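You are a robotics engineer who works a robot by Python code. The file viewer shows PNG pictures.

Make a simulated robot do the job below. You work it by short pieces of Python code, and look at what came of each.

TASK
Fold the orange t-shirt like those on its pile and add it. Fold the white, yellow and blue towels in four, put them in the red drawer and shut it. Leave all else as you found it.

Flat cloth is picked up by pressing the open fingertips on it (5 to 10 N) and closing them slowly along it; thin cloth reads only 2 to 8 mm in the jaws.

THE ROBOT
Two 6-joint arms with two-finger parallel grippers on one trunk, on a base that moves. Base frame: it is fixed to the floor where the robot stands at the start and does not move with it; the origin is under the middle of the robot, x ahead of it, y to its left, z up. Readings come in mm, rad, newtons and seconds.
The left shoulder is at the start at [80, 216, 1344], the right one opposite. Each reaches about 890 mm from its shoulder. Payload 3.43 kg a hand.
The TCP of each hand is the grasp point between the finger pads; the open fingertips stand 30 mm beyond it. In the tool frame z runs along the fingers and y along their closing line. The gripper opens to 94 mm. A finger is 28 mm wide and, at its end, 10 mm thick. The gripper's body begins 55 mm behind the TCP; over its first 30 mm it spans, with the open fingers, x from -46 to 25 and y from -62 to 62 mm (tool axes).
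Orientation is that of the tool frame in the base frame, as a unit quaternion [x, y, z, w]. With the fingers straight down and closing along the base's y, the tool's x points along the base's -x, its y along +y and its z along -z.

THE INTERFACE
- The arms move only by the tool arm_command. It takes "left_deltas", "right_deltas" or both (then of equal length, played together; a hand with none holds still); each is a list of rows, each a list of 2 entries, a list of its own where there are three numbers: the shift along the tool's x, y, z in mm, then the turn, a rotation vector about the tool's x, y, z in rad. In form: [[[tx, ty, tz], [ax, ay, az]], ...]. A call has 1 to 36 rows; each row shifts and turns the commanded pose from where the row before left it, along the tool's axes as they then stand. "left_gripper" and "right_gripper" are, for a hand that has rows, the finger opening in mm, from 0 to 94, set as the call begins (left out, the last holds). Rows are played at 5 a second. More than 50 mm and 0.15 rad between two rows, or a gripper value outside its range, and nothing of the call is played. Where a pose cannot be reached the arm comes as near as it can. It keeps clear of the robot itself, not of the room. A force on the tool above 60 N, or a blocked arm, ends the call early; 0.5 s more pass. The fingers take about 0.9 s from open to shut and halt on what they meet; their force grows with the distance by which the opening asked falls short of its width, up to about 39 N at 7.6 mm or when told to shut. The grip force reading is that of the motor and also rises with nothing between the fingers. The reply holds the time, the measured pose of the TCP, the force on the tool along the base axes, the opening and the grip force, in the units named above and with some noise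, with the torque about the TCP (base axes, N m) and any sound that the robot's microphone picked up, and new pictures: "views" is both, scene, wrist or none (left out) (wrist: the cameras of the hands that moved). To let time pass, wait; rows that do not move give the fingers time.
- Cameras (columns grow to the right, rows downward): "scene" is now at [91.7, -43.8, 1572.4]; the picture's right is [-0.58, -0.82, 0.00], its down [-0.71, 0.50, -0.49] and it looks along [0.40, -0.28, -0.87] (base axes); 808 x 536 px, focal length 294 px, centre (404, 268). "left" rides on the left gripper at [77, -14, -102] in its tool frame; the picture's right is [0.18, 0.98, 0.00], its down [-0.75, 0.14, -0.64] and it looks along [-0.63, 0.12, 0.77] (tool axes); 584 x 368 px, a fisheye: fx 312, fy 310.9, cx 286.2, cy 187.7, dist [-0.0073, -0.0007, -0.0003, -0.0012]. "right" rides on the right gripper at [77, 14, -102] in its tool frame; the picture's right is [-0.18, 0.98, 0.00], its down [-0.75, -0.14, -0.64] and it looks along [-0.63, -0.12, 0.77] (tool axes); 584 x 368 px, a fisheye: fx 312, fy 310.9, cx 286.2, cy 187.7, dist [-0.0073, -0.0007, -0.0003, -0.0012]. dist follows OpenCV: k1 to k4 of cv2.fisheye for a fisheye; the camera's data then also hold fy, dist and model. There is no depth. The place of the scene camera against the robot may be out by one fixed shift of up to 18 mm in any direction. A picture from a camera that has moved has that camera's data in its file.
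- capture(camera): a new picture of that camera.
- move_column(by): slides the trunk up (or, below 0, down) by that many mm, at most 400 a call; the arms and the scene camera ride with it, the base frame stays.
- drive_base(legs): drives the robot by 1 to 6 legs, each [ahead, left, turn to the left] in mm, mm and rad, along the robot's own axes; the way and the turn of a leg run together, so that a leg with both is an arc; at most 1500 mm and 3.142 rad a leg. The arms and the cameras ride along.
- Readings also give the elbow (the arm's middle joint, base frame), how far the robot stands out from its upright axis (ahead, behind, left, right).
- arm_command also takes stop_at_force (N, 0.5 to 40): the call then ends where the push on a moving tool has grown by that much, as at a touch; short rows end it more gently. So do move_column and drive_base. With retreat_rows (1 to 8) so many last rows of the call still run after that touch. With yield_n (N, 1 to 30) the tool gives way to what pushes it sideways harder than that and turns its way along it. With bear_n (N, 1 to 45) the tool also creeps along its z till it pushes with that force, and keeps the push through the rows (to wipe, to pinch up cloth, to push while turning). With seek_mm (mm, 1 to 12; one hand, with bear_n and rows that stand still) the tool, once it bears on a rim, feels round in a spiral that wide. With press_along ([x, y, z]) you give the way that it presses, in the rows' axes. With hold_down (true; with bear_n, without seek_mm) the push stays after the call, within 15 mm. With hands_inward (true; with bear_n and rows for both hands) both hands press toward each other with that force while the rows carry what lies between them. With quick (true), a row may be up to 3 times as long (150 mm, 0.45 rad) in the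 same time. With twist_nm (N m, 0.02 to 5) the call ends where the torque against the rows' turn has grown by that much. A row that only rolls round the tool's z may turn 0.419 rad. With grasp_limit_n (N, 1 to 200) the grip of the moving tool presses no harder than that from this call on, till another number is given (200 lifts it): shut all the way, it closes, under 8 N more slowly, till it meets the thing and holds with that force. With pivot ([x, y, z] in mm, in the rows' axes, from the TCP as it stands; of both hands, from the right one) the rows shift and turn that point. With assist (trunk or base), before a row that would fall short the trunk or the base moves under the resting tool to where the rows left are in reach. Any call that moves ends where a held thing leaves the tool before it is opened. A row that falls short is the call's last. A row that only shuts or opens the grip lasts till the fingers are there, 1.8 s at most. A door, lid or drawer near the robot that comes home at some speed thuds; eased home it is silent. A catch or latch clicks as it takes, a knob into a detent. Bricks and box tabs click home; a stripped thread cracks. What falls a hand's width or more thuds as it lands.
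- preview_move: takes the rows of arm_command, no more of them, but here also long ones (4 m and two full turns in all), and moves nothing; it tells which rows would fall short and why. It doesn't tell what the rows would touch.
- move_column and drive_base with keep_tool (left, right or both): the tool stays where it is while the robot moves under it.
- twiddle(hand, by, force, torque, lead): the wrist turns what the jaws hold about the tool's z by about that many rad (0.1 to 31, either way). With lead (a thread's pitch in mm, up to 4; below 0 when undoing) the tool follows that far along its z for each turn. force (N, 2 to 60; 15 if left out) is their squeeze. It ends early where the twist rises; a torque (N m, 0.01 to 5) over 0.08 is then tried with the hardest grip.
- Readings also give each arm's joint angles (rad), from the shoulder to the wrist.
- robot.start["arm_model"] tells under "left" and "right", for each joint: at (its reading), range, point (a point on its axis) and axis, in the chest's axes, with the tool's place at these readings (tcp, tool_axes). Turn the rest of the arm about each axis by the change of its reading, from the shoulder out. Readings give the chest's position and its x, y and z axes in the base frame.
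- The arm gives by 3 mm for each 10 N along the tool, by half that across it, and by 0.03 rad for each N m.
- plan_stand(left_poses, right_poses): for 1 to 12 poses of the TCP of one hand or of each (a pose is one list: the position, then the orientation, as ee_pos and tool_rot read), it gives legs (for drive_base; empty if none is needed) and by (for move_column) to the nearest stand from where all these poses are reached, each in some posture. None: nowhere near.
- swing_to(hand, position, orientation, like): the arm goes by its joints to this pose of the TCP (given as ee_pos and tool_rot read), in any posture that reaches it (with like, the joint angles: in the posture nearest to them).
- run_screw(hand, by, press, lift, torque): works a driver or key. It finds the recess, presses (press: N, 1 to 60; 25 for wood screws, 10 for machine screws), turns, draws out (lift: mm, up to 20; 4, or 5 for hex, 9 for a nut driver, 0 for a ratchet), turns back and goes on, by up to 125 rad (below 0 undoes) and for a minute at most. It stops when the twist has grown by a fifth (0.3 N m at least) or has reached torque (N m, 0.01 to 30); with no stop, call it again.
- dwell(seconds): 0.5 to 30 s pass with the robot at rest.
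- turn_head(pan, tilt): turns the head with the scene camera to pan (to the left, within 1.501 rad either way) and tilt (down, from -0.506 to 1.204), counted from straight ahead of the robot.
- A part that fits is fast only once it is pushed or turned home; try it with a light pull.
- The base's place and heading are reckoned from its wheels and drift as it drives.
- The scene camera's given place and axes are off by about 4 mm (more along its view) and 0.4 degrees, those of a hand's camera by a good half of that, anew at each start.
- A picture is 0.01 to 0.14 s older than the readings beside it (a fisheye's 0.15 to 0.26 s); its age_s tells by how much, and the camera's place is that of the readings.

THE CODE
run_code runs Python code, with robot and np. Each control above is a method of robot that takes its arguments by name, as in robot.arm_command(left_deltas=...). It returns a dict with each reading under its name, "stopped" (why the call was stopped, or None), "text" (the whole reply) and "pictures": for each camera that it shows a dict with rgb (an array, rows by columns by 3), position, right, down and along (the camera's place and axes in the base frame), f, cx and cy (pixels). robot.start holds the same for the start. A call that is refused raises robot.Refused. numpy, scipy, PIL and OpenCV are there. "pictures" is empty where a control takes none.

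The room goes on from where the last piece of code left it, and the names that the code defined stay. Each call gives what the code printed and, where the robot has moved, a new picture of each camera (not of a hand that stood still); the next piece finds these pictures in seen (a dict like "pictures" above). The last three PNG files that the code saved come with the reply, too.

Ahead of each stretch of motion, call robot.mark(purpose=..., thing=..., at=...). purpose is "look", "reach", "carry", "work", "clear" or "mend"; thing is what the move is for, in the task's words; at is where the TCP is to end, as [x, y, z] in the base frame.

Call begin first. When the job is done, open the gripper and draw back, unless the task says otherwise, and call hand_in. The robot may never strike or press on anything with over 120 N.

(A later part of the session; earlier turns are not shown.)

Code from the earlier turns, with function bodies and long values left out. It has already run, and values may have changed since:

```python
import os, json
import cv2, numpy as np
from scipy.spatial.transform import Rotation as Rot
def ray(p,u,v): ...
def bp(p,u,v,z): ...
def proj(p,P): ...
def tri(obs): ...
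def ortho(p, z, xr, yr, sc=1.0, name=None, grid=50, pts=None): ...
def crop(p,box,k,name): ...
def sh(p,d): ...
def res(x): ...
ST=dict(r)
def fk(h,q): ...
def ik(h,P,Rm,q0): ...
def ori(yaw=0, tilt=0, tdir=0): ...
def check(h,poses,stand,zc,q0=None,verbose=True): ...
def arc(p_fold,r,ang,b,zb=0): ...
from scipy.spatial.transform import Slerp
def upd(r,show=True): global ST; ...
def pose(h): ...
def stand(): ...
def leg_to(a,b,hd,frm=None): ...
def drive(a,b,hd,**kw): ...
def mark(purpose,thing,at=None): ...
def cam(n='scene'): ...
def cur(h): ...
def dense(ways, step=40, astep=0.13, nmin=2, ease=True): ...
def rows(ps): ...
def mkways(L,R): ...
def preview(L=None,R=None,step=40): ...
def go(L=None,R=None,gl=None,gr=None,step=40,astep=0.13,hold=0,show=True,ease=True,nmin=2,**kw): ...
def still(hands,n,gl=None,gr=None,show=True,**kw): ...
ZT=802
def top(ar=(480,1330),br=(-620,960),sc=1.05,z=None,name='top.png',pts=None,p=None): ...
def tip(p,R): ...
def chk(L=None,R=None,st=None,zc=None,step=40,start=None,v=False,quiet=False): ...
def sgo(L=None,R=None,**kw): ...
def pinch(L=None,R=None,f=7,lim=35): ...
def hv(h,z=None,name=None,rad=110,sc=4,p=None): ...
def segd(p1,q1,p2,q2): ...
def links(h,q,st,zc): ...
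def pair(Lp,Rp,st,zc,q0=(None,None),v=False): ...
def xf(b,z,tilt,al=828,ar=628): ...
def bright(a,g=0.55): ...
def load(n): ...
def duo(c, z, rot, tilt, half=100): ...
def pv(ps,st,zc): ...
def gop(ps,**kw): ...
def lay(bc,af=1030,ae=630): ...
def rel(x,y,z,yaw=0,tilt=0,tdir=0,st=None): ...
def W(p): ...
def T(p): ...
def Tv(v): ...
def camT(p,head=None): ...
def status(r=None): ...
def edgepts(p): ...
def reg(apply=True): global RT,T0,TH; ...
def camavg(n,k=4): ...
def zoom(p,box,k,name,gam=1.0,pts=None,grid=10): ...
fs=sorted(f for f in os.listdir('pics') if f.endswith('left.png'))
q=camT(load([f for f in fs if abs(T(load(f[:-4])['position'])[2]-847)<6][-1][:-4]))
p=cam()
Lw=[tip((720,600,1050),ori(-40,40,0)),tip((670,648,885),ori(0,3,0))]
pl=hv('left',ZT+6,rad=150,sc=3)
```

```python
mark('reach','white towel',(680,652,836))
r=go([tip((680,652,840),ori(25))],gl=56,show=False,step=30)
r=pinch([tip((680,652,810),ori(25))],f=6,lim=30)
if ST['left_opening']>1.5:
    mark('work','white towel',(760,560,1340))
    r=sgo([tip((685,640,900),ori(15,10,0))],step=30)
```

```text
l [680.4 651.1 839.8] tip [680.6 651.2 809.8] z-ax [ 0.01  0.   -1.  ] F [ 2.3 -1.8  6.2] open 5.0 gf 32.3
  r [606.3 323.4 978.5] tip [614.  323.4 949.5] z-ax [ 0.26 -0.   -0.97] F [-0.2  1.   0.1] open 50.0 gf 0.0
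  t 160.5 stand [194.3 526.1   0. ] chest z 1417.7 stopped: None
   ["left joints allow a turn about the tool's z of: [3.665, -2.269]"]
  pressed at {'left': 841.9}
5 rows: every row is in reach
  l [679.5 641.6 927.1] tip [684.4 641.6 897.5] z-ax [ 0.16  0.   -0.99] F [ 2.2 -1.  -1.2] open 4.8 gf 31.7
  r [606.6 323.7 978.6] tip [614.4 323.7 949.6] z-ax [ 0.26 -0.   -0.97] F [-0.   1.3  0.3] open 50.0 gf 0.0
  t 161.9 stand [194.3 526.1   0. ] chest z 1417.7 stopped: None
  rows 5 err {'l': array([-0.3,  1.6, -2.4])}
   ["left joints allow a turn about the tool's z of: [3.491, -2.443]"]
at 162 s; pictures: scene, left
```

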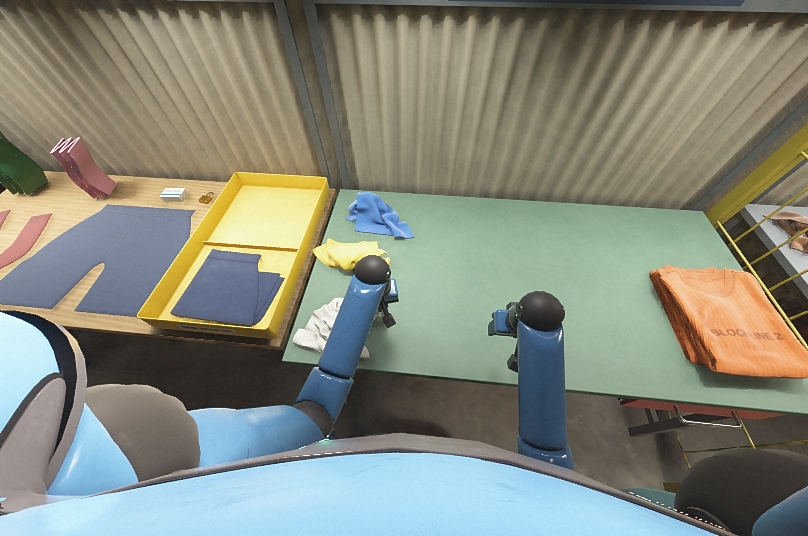

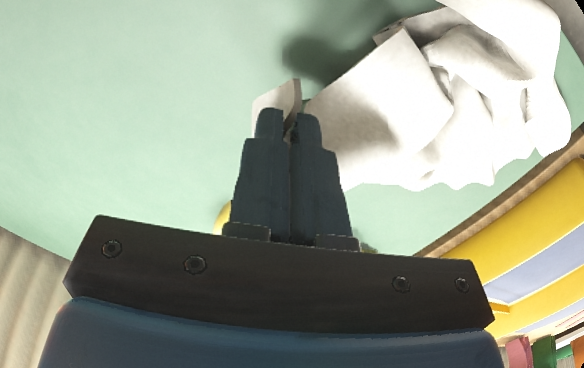

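```python
Lw=[tip((720,590,1080),ori(15,35,-35)),tip((770,480,1340),ori(15,65,-45))]
Rw=[tip((600,280,970),ori(20,30,20)),tip((600,240,1000),ori(45,52,45))]
o=pair(Lw,Rw,stand(),ST['chest position'][2],v=True)
r=sgo(Lw,Rw,step=35,gr=60)
```

```text
err 0 0 clear 253 [-0.22  0.17  2.21  0.23 -1.8   0.6 ] [ 0.32 -0.3   2.35  0.31 -1.62 -0.58] elb [ 370.  720. 1067.] [ 205.  333. 1061.]
 err 0 0 clear 289 [-0.31  0.62  2.25  0.43 -1.76  0.92] [ 0.8  -0.17  2.15  0.95 -1.83 -1.26] elb [ 503.  668. 1144.] [ 256.  330. 1055.]
15 rows: every row is in reach
  l [ 750.9  500.7 1352.9] tip [ 770.   481.4 1340.2] z-ax [ 0.64 -0.64 -0.42] F [ 2.4 -3.3 -0.4] open 4.8 gf 31.7
  r [ 583.4  223.2 1018.8] tip [ 600.1  239.9 1000.3] z-ax [ 0.56  0.56 -0.62] F [-0.7 -2.9  0.5] open 60.0 gf 0.1
  t 165.5 stand [194.3 526.    0. ] chest z 1417.7 stopped: None
  rows 15 err {'l': array([0.1, 1.4, 0.2]), 'r': array([ 0.1, -0. ,  0.3])}
   ["left joints allow a turn about the tool's z of: [3.84, -2.094]", "right joints allow a turn about the tool's z of: [4.189, -1.745]"]
at 166 s; pictures: scene, right, left
```

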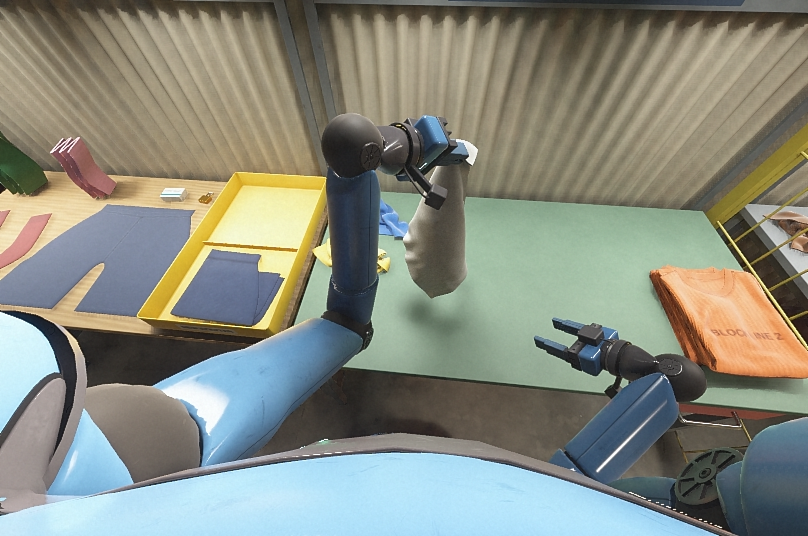

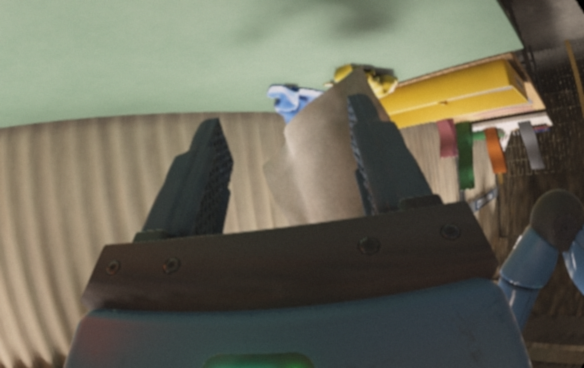

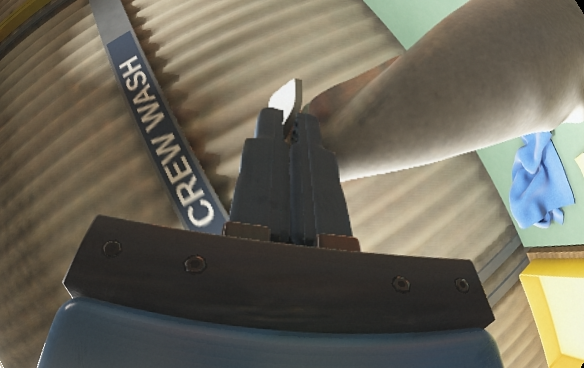

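```python
ps_=camavg('scene');pl=camavg('left');pr_=camavg('right')
zoom(ps_,(380,130,500,320),6,'a.png',0.8); zoom(pr_,(220,40,440,240),5,'b.png',0.8); zoom(pl,(280,0,584,200),3.5,'c.png',0.8)
print('bottom',tri([(ps_,432,297),(pr_,359,67)]))
```

```text
bottom (array([734.3, 502.3, 875.8]), [1.2782533539224223, 1.2782533539227496])
at 170 s; pictures: a.png, b.png, c.png
```

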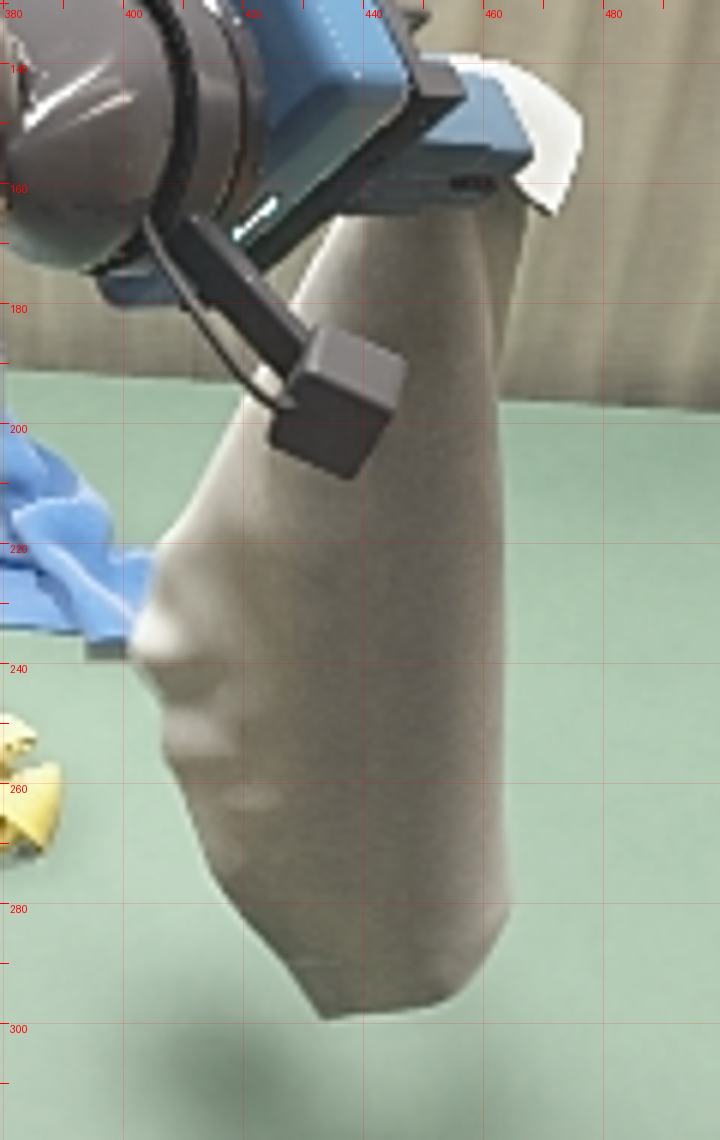

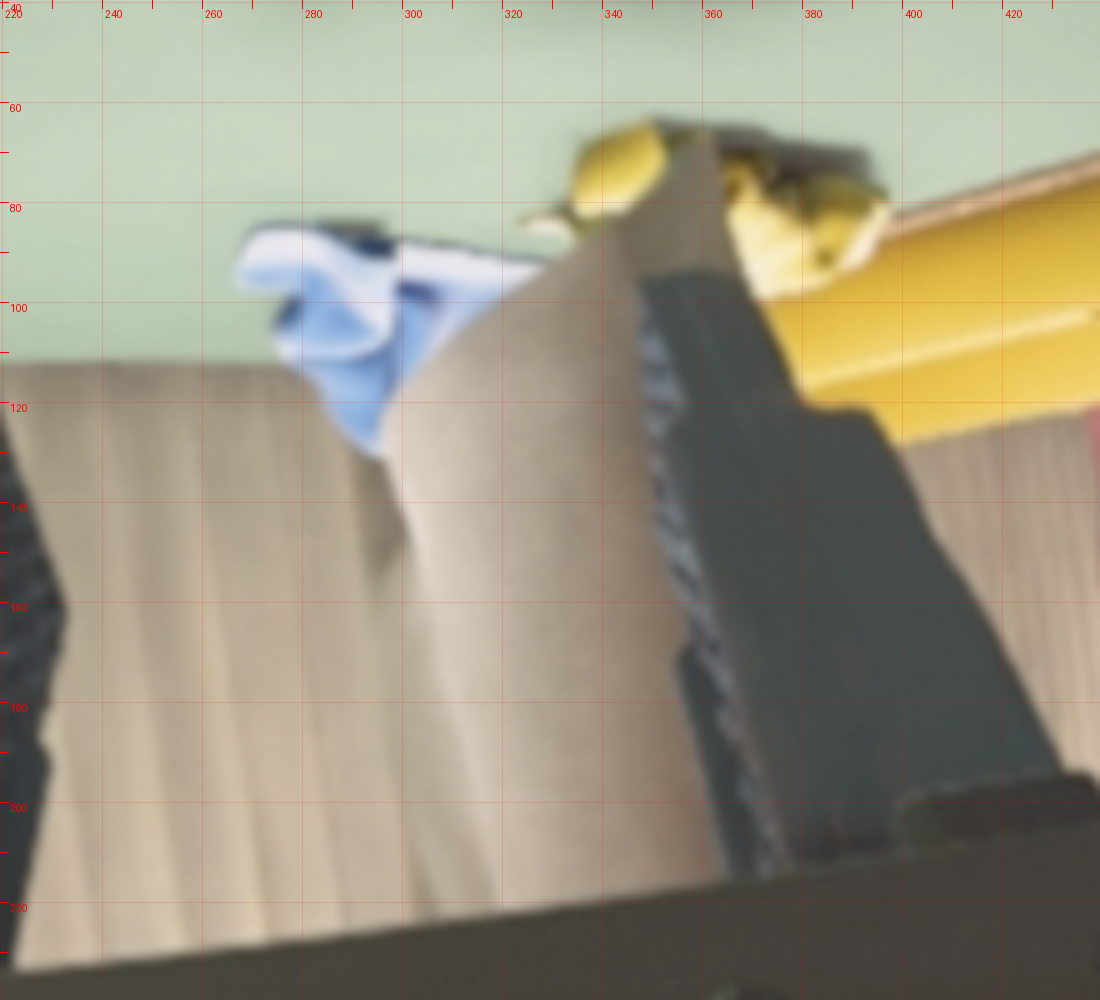

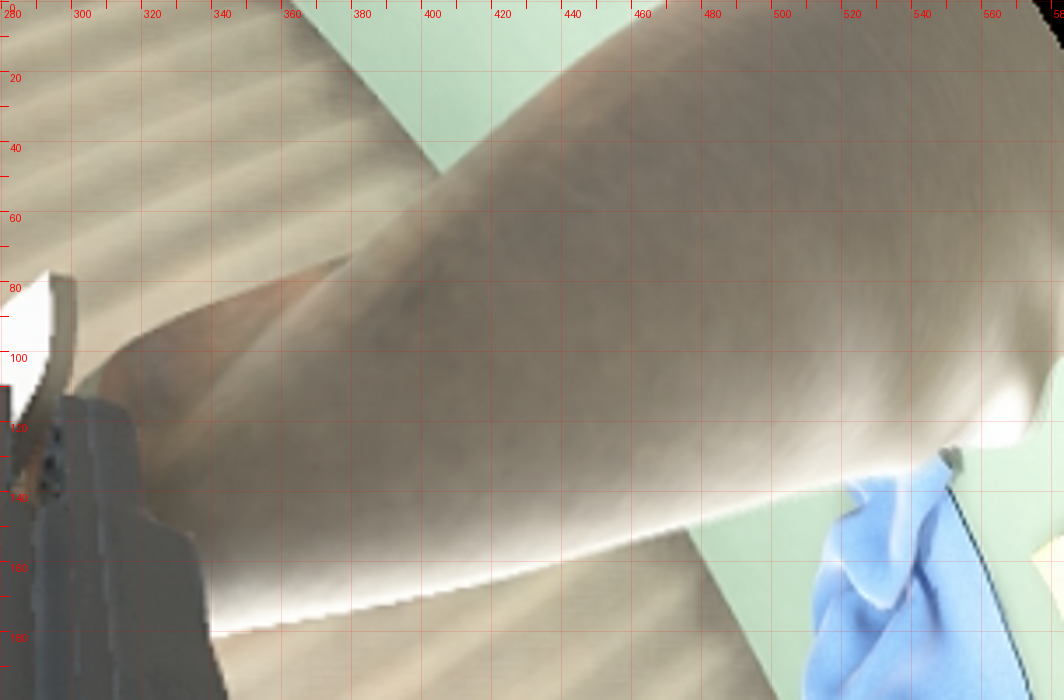

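```python
def roll(h,ang,n):
    return upd(robot.arm_command(**{h+'_deltas':[[[0,0,0],[0,0,ang/n]]]*n}))
r=roll('left',2.3,10)
ps_=camavg('scene',3);pl=cam('left');pr_=camavg('right',3)
zoom(ps_,(380,130,520,320),6,'a.png',0.8); zoom(pr_,(220,40,440,240),5,'b.png',0.8)
```

```text
l [ 750.7  500.6 1352.5] tip [ 770.   481.3 1340.1] z-ax [ 0.64 -0.64 -0.41] F [ 1.3 -0.7 -0.7] open 4.8 gf 30.9
  r [ 583.6  223.4 1018.7] tip [ 600.3  240.  1000.2] z-ax [ 0.56  0.55 -0.62] F [-0.6 -2.7  0.5] open 60.0 gf 0.1
  t 175.3 stand [194.3 526.1   0. ] chest z 1417.7 stopped: None
at 176 s; pictures: scene, left, a.png, b.png
```

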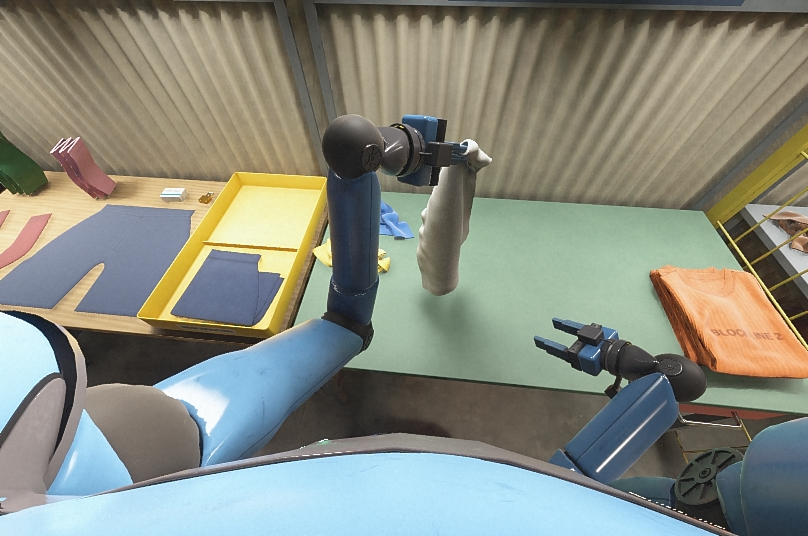

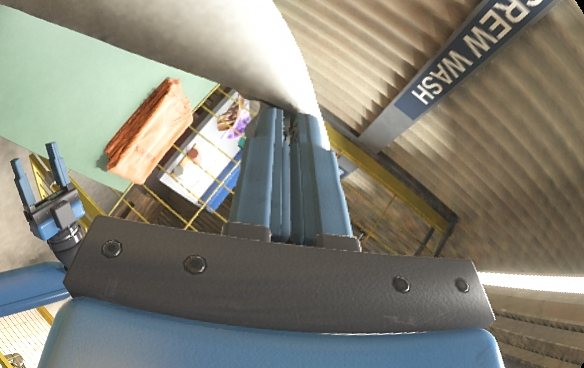

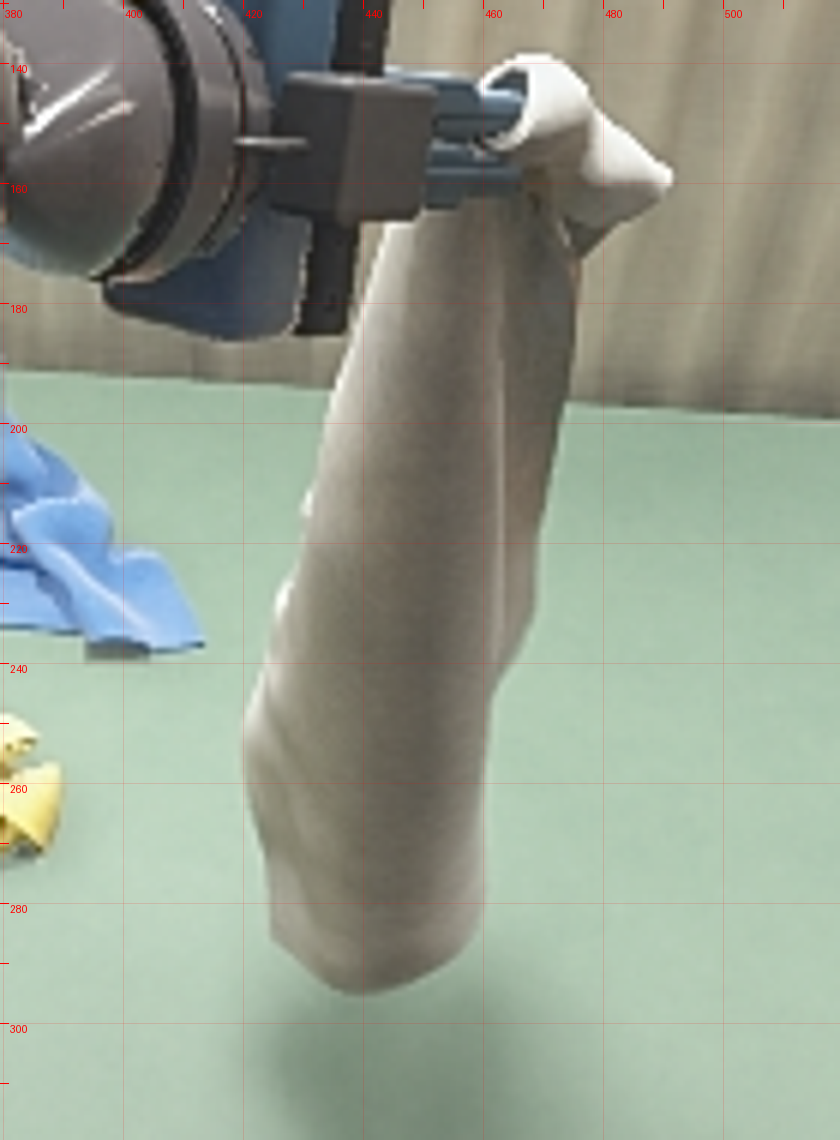

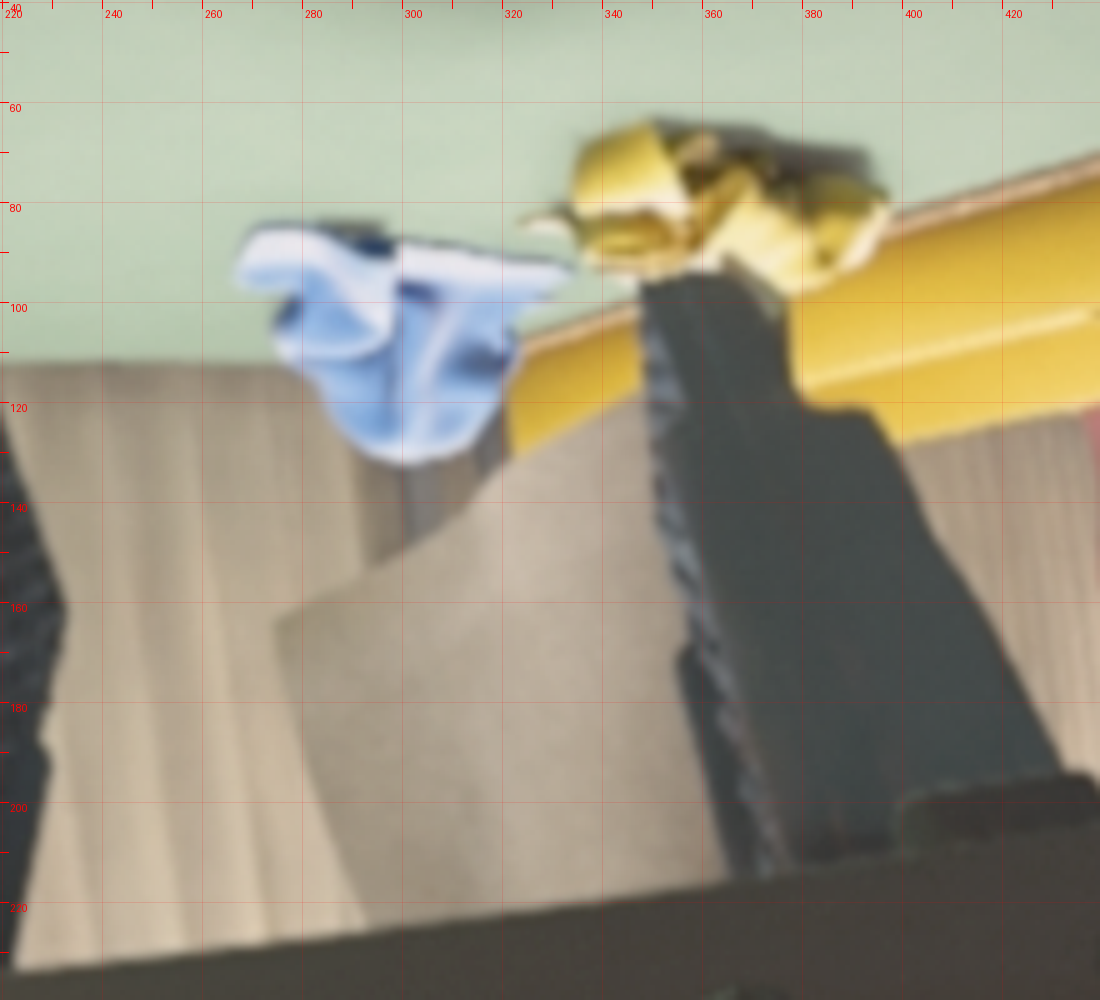

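```python
for uv in[(469,231),(466,237),(462,244),(469,222)]: print(uv,tri([(ps_,*uv),(pr_,274,164)]))
print('bottom',tri([(ps_,428,290),(pr_,364,90)]))
zoom(pl,(100,0,400,160),4,'c.png',0.8)
# epipolar line of the corner in the scene picture
o=pr_['position'];d=ray(pr_,274,164); zoom(ps_,(400,160,520,300),8,'a.png',0.8,pts=[o+d*t for t in range(300,600,25)])
print([ (t,(o+d*t).round()) for t in range(300,600,25)])
```

```text
(469, 231) (array([ 878.5,  421.1, 1003.2]), [15.4942782637561, 15.494278263756046])
(466, 237) (array([868.7, 422.7, 998. ]), [6.429786745282787, 6.429786745282454])
(462, 244) (array([857.2, 425.5, 992.1]), [4.654973920608924, 4.654973920609412])
(469, 222) (array([ 899.4,  427.8, 1008.1]), [24.79935568452615, 24.799355684525935])
bottom (array([741.1, 515.9, 906.4]), [0.8210598497153151, 0.821059849715143])
[(300, array([ 724.,  322., 1004.])), (325, array([ 744.,  337., 1003.])), (350, array([ 764.,  352., 1001.])), (375, array([ 784.,  367., 1000.])), (400, array([804., 382., 999.])), (425, array([824., 396., 997.])), (450, array([844., 411., 996.])), (475, array([864., 426., 994.])), (500, array([885., 441., 993.])), (525, array([905., 456., 991.])), (550, array([925., 471., 990.])), (575, array([945., 485., 989.]))]
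at 176 s; pictures: c.png, a.png
```

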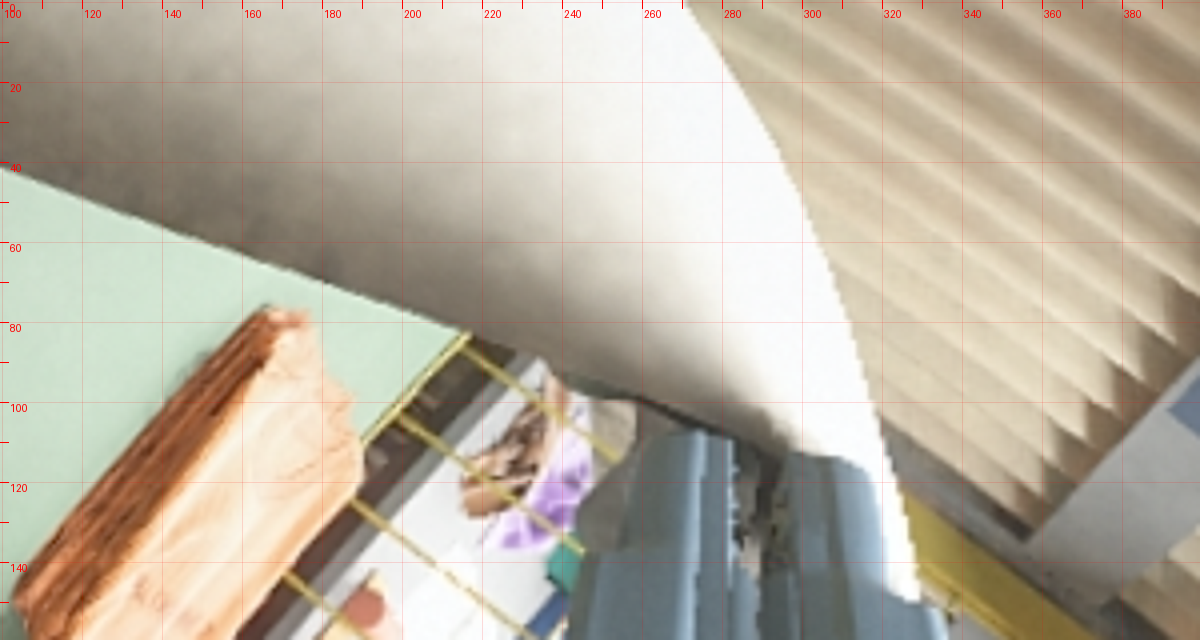

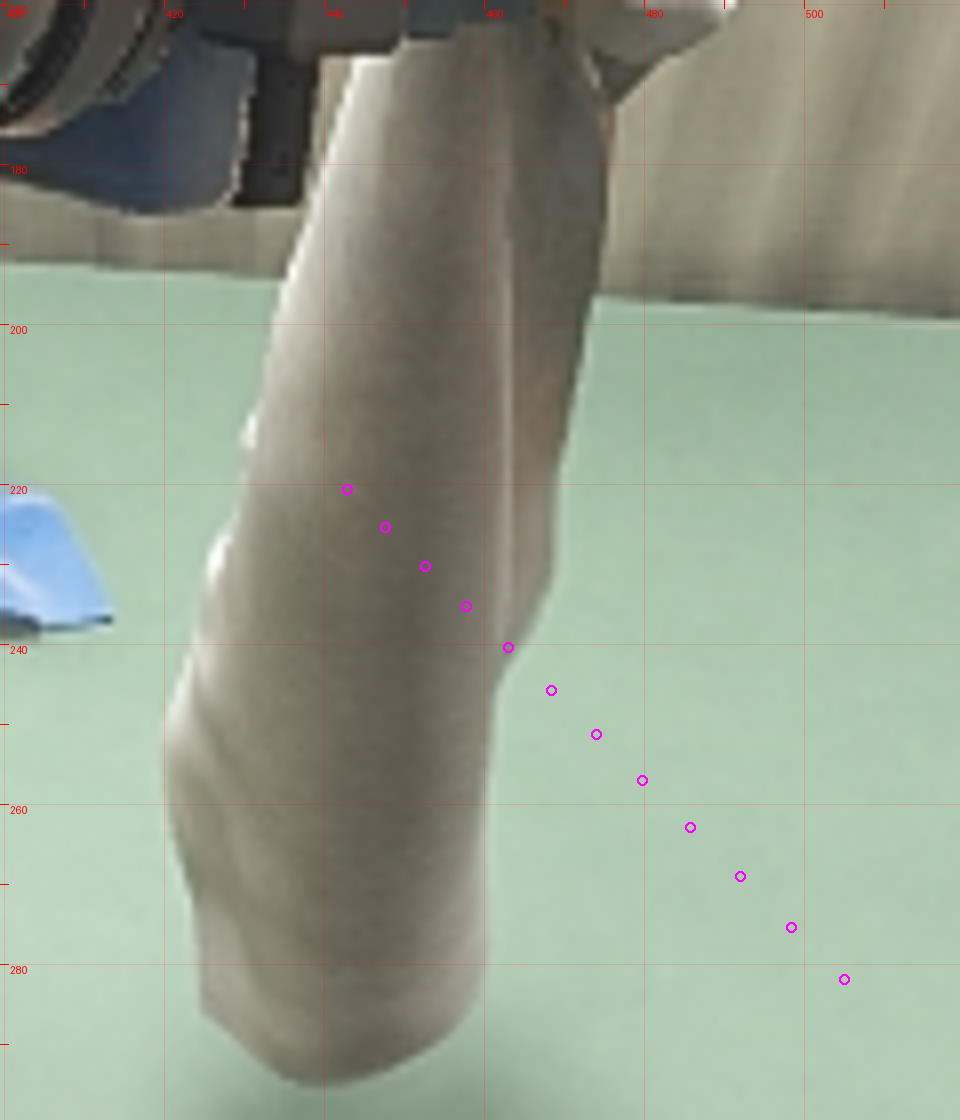

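```python
def tp(h): P,R=pose(h); return P+30*R.as_matrix()[:,2]
Rl=pose('left')[1]
R1=Rot.from_euler('z',-62,degrees=True)*Rot.from_rotvec(np.radians(20)*np.array([np.sin(np.radians(-45)),-np.cos(np.radians(-45)),0]))*Rl
Lw=[tip((700,560,1340),R1)]
Rw=[tip((670,330,1000),ori(80,78,80))]
print(R1.as_matrix()[:,2]); o=pair(Lw,Rw,stand(),ST['chest position'][2],q0=(ST['left_joint angles'],ST['right_joint angles']),v=True)
mark('reach','white towel',(690,450,995))
r=sgo(Lw,Rw,step=30,astep=0.1,hold=2)
ps_=camavg('scene',3);pl=cam('left');pr_=camavg('right',3)
zoom(ps_,(350,130,520,340),5,'a.png',0.8); zoom(pr_,(180,0,440,240),4,'b.png',0.8)
```

```text
[-0.3 -1.  -0.1]
 err 0 0 clear 315 [ 0.09  0.66  1.73  1.8  -1.89 -1.99] [ 0.53  0.15  1.48  1.37 -1.93 -1.58] elb [ 524.  763. 1153.] [ 354.  264. 1066.]
10 rows: every row is in reach
  l [ 709.1  589.  1343.6] tip [ 700.3  560.4 1341. ] z-ax [-0.29 -0.95 -0.09] F [ 1.  -2.8 -3.4] open 4.8 gf 31.4
  r [ 664.   301.  1006.4] tip [ 669.1  329.9 1000.2] z-ax [ 0.17  0.96 -0.21] F [-0.5 -1.5 -0.3] open 60.0 gf 0.0
  t 179.2 stand [194.3 526.1   0. ] chest z 1417.7 stopped: None
  rows 15 err {'l': array([0.4, 0.4, 1.2]), 'r': array([-0.9, -0.1,  0.2])}
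   ["left joints allow a turn about the tool's z of: [0.873, -4.887]", "right joints allow a turn about the tool's z of: [4.538, -1.396]"]
at 180 s; pictures: scene, right, left, a.png, b.png
```

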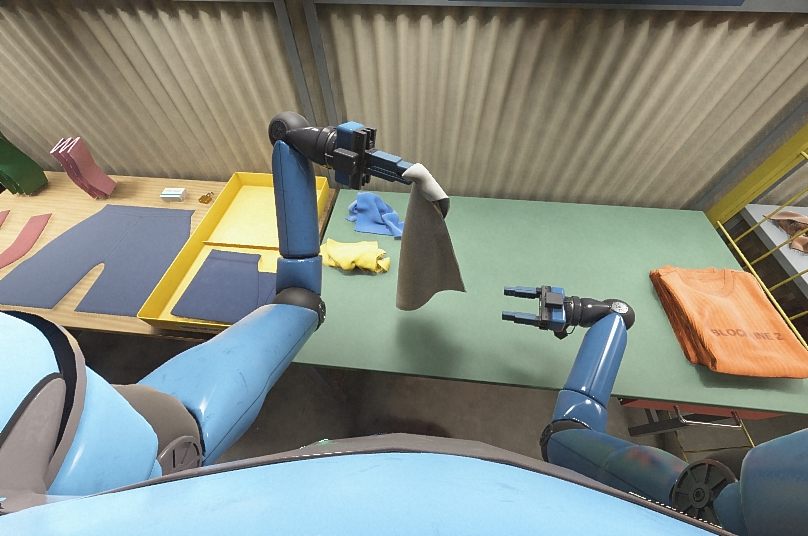

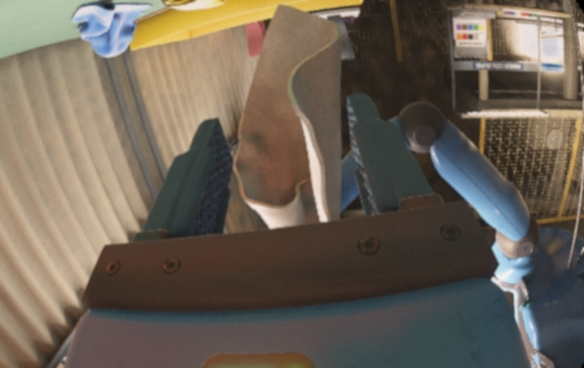

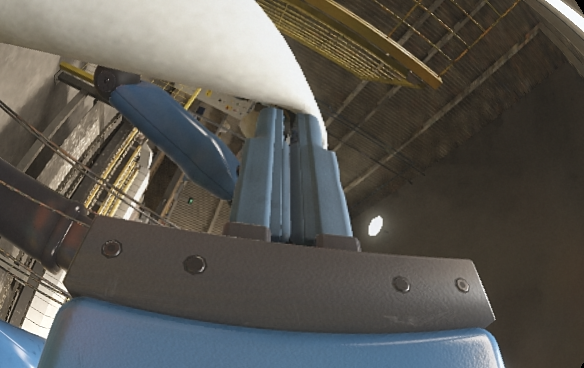

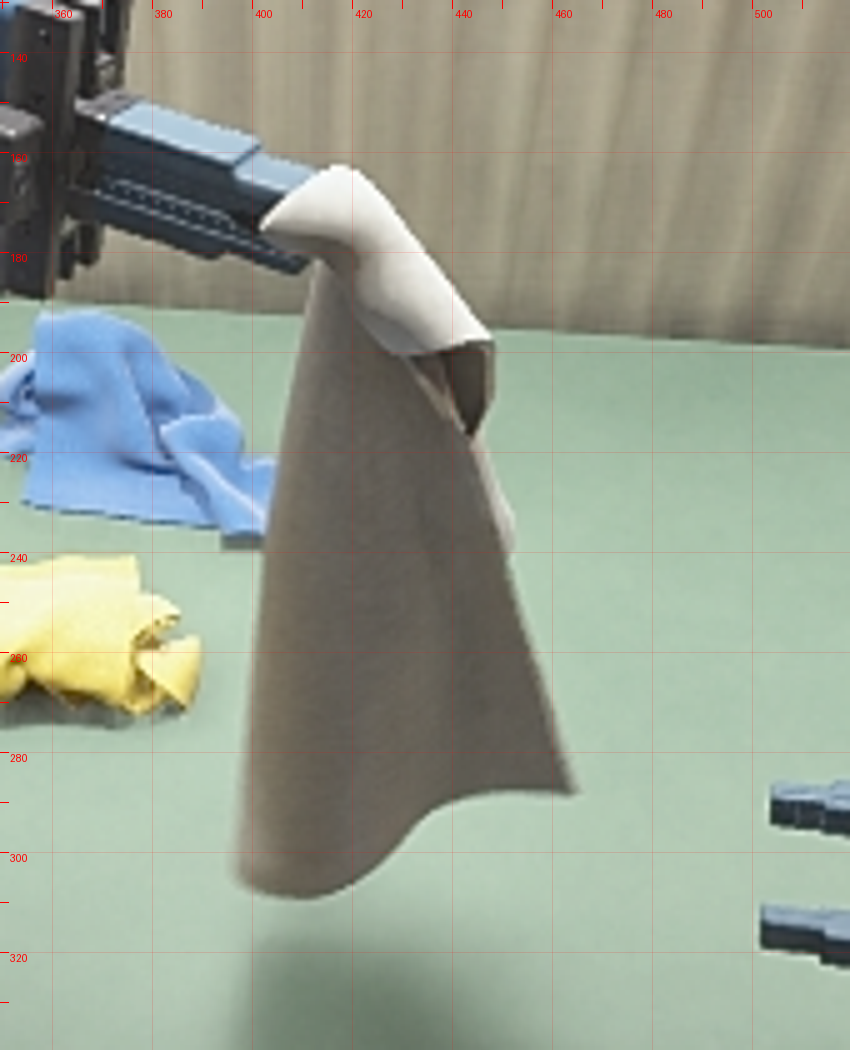

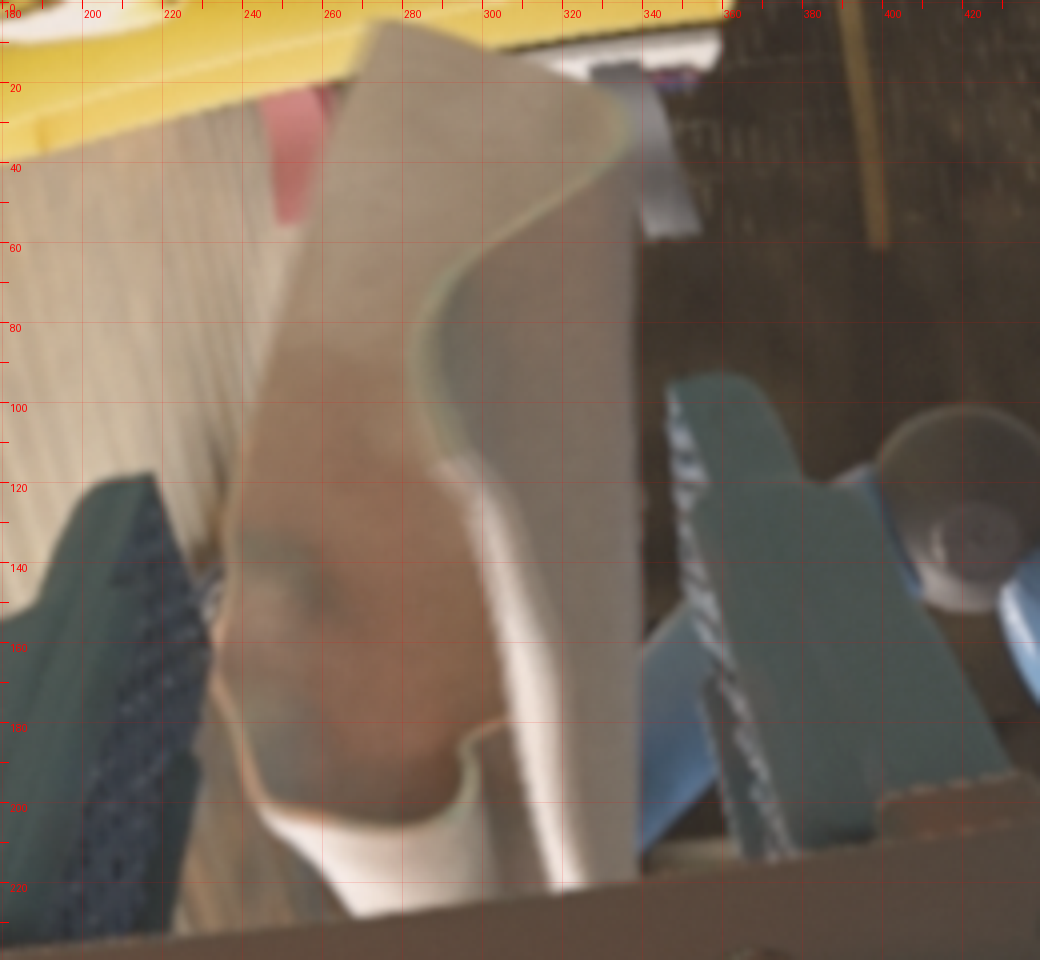

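```python
ps_=cam('scene');pr_=cam('right')
zoom(ps_,(400,240,520,330),8,'a.png',0.8); zoom(pr_,(240,40,380,200),6,'b.png',0.8)
print(tri([(ps_,465,288),(pr_,291,115)]),tri([(ps_,445,288),(pr_,284,85)]),tri([(ps_,453,248),(pr_,322,220)]))
```

```text
(array([ 689.1,  427.7, 1014.7]), [0.32501352183816723, 0.32501352183805965]) (array([699.7, 474.7, 995.3]), [3.123685662201724, 3.12368566220158]) (array([ 691.5,  479.7, 1157.8]), [4.220106449767618, 4.22010644976781])
at 183 s; pictures: a.png, b.png
```

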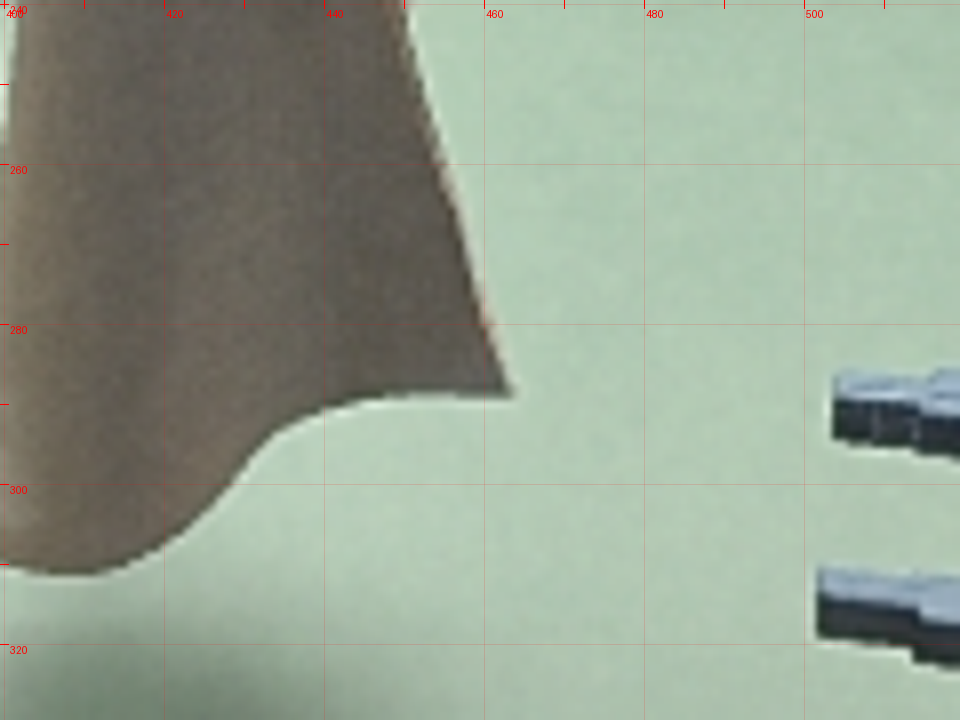

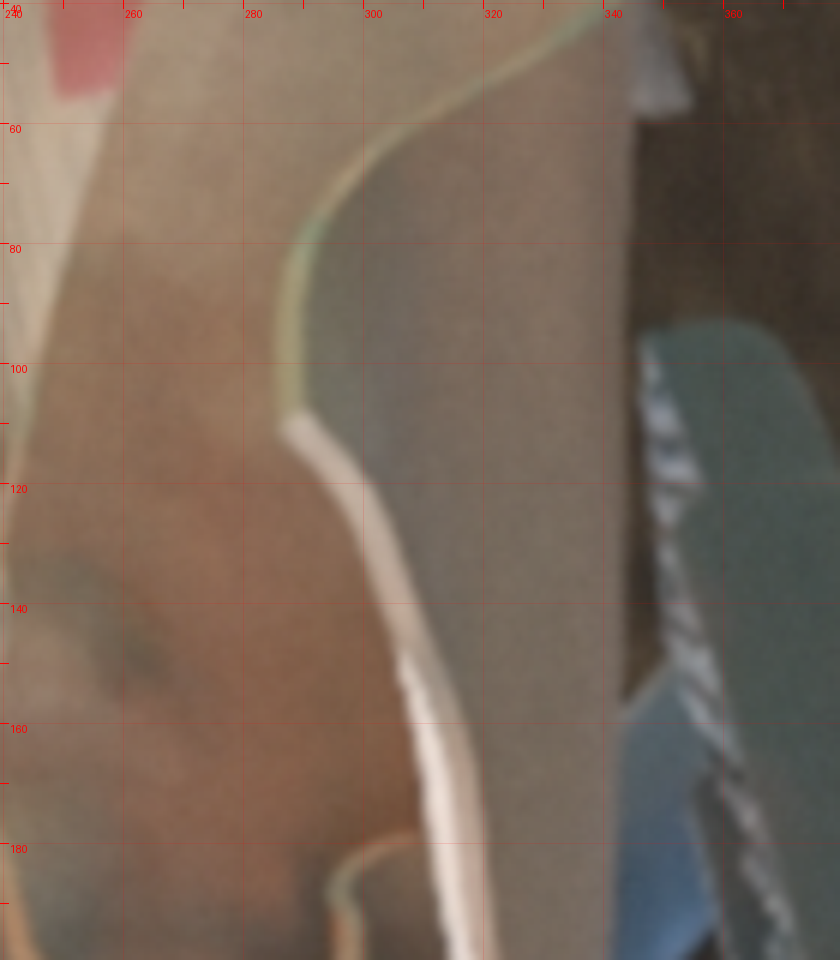

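```python
print(tri([(ps_,463,289),(pr_,288,110)]))
Rg=ori(82,80,82)
r=sgo(R=[tip((683,410,1020),Rg),tip((691,466,1016),Rg)],step=25,show=False)
pr_=cam('right'); zoom(pr_,(180,0,440,240),3,'a.png',0.8)
r=still(['right'],1,gr=0,grasp_limit_n=15)
```

```text
(array([ 690.3,  431.3, 1010.1]), [1.9176870168582167, 1.9176870168582092])
7 rows: every row is in reach
  l [ 709.5  589.1 1343.4] tip [ 700.8  560.5 1340.9] z-ax [-0.29 -0.95 -0.08] F [ 0.9 -2.9 -3.5] open 4.8 gf 31.4
  r [ 687.4  436.6 1021.4] tip [ 691.4  465.9 1016.3] z-ax [ 0.14  0.98 -0.17] F [ 0.1 -2.1  0.8] open 7.0 gf 22.9
  t 189.4 stand [194.3 526.1   0. ] chest z 1417.7 stopped: None
   ["right joints allow a turn about the tool's z of: [4.363, -1.396]"]
at 190 s; pictures: scene, right, a.png
```

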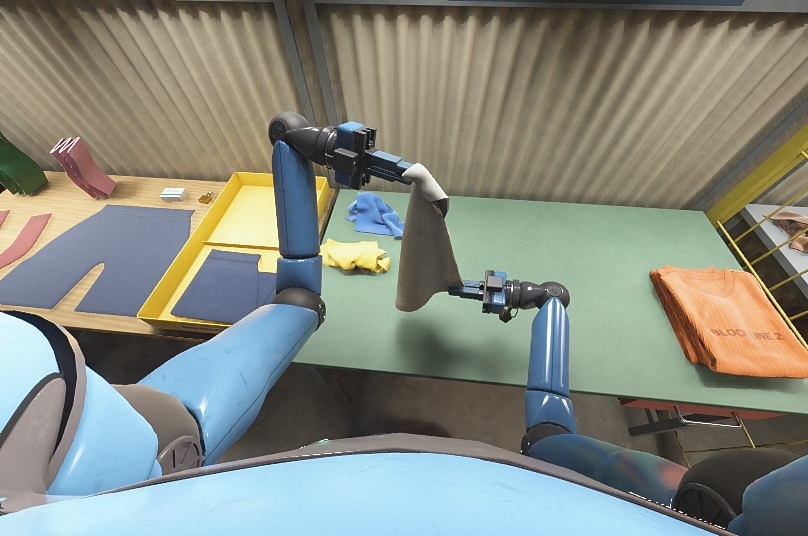

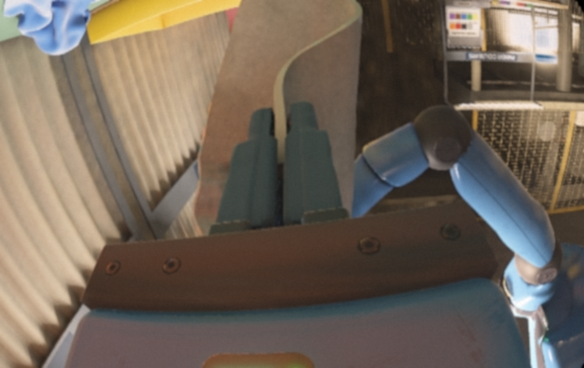

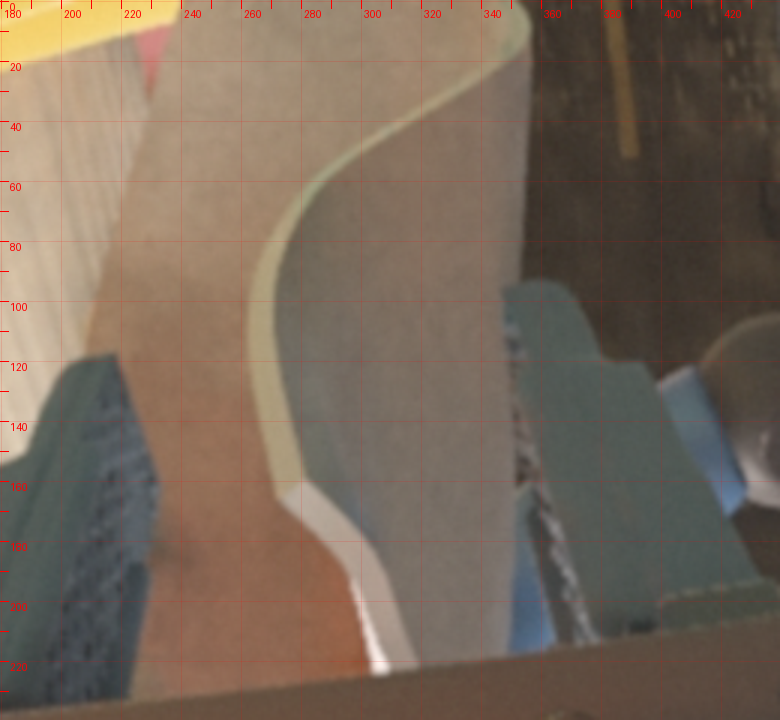

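```python
r=still(['right'],1,gr=0,grasp_limit_n=30)
pr_=cam('right'); zoom(pr_,(220,60,360,200),6,'a.png',0.8)
```

```text
l [ 709.4  589.  1343.4] tip [ 700.7  560.5 1340.9] z-ax [-0.29 -0.95 -0.08] F [ 0.9 -3.  -3.6] open 4.8 gf 30.8
  r [ 686.7  436.5 1021.1] tip [ 690.8  465.7 1016. ] z-ax [ 0.14  0.98 -0.17] F [ 0.1 -2.1  0.8] open 6.8 gf 34.6
  t 191.2 stand [194.3 526.1   0. ] chest z 1417.7 stopped: None
   ["right joints allow a turn about the tool's z of: [4.363, -1.396]"]
at 191 s; pictures: scene, a.png
```

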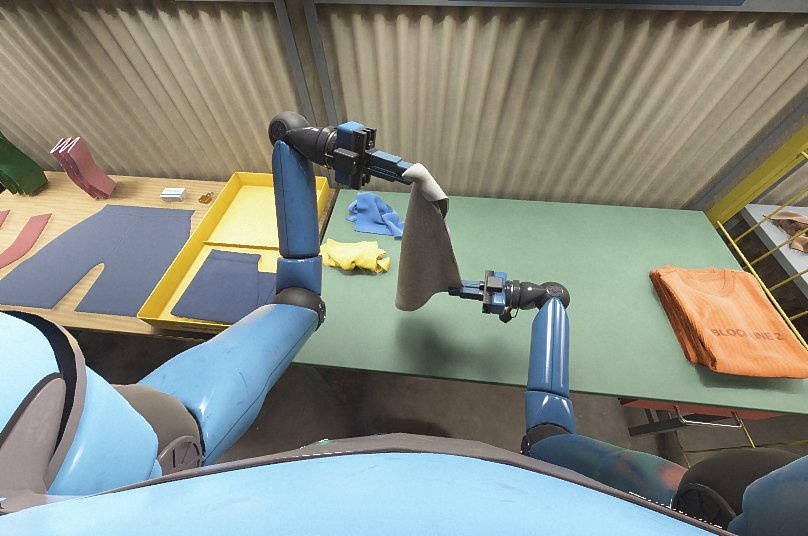

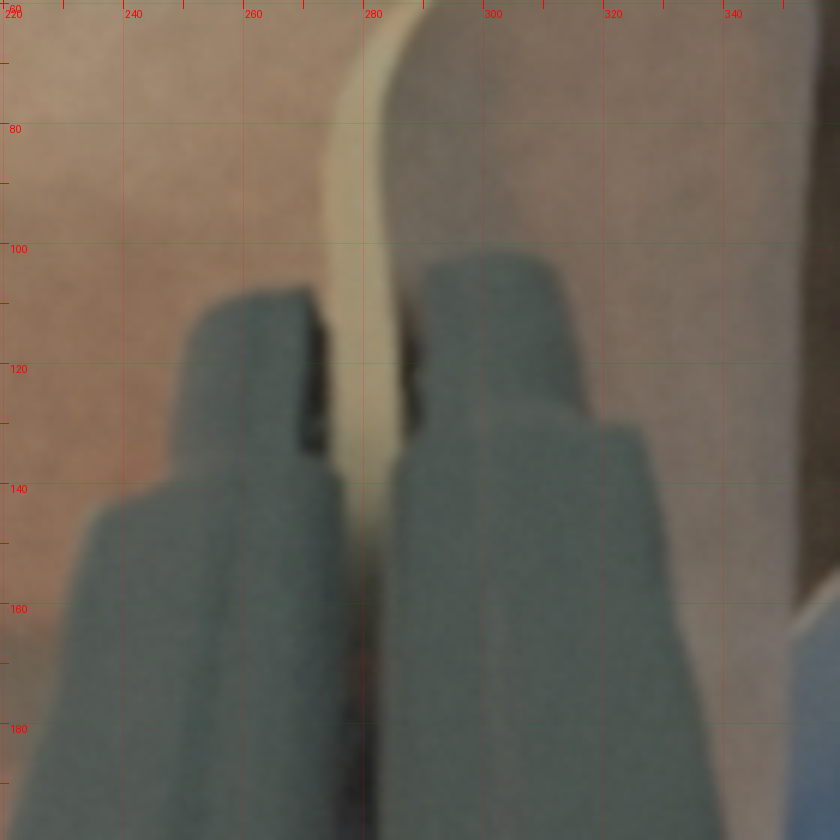

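```python
def lean(R,tilt,tdir=0):
    ax=np.array([np.sin(np.radians(tdir)),-np.cos(np.radians(tdir)),0]); return Rot.from_rotvec(ax*np.radians(tilt))*R
def mid(R0,R1,t): return Slerp([0,1],Rot.concatenate([R0,R1]))(t)
RLf=ori(-45,50,-40); RRf=lean(ori(90,15,90),40)
Rl=pose('left')[1];Rr=pose('right')[1]
Lw=[tip((730,600,1300),mid(Rl,RLf,.5)),tip((770,630,1240),RLf)]
Rw=[tip((730,345,1110),mid(Rr,RRf,.5)),tip((770,305,1240),RRf)]
o=pair(Lw,Rw,stand(),ST['chest position'][2],q0=(ST['left_joint angles'],ST['right_joint angles']),v=True)
mark('work','white towel',Lw[-1][0])
r=sgo(Lw,Rw,step=30,astep=0.13,hold=2)
ps_=camavg('scene',2); zoom(ps_,(300,130,580,340),4,'a.png',0.8)
```

```text
err 0 0 clear 289 [ 0.19  0.42  2.16  1.31 -1.67 -1.15] [ 0.35  0.25  2.01  0.99 -1.88 -1.4 ] elb [ 454.  777. 1103.] [ 392.  268. 1076.]
 err 0 17 clear 289 [ 0.01  0.48  2.26  0.56 -1.94 -0.36] [ 0.2   0.48  2.29  0.46 -2.01 -1.5 ] elb [ 474.  744. 1113.] [ 472.  271. 1114.]
17 rows: right hand would fall short: row 14, 15, 16 (row 14: joint 5 at its end (1 is at the shoulder); short by 10.0 mm and 0.035 rad; the last pose is in reach with the trunk moved by 50.0 mm; with assist the robot looks for a place from which the rows are in reach)
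l maxerr 0 bad [] / 16 qmin [ 0.01  0.41  1.72  0.56 -1.94 -1.98] qmax [ 0.19  0.66  2.29  1.8  -1.67 -0.36] elbow zmin 1100
r maxerr 17 bad [13, 14, 15] / 16 qmin [ 0.19  0.1   1.57  0.46 -2.01 -1.5 ] qmax [ 0.35  0.48  2.29  1.41 -1.64 -1.39] elbow zmin 1061
Traceback (most recent call last):
  File "code71", line 11, in <module>
    r=sgo(Lw,Rw,step=30,astep=0.13,hold=2)
  File "code17", line 16, in sgo
    chk(L,R); raise RuntimeError('out of reach')
              ^^^^^^^^^^^^^^^^^^^^^^^^^^^^^^^^^^
RuntimeError: out of reach
at 191 s; pictures: scene
```

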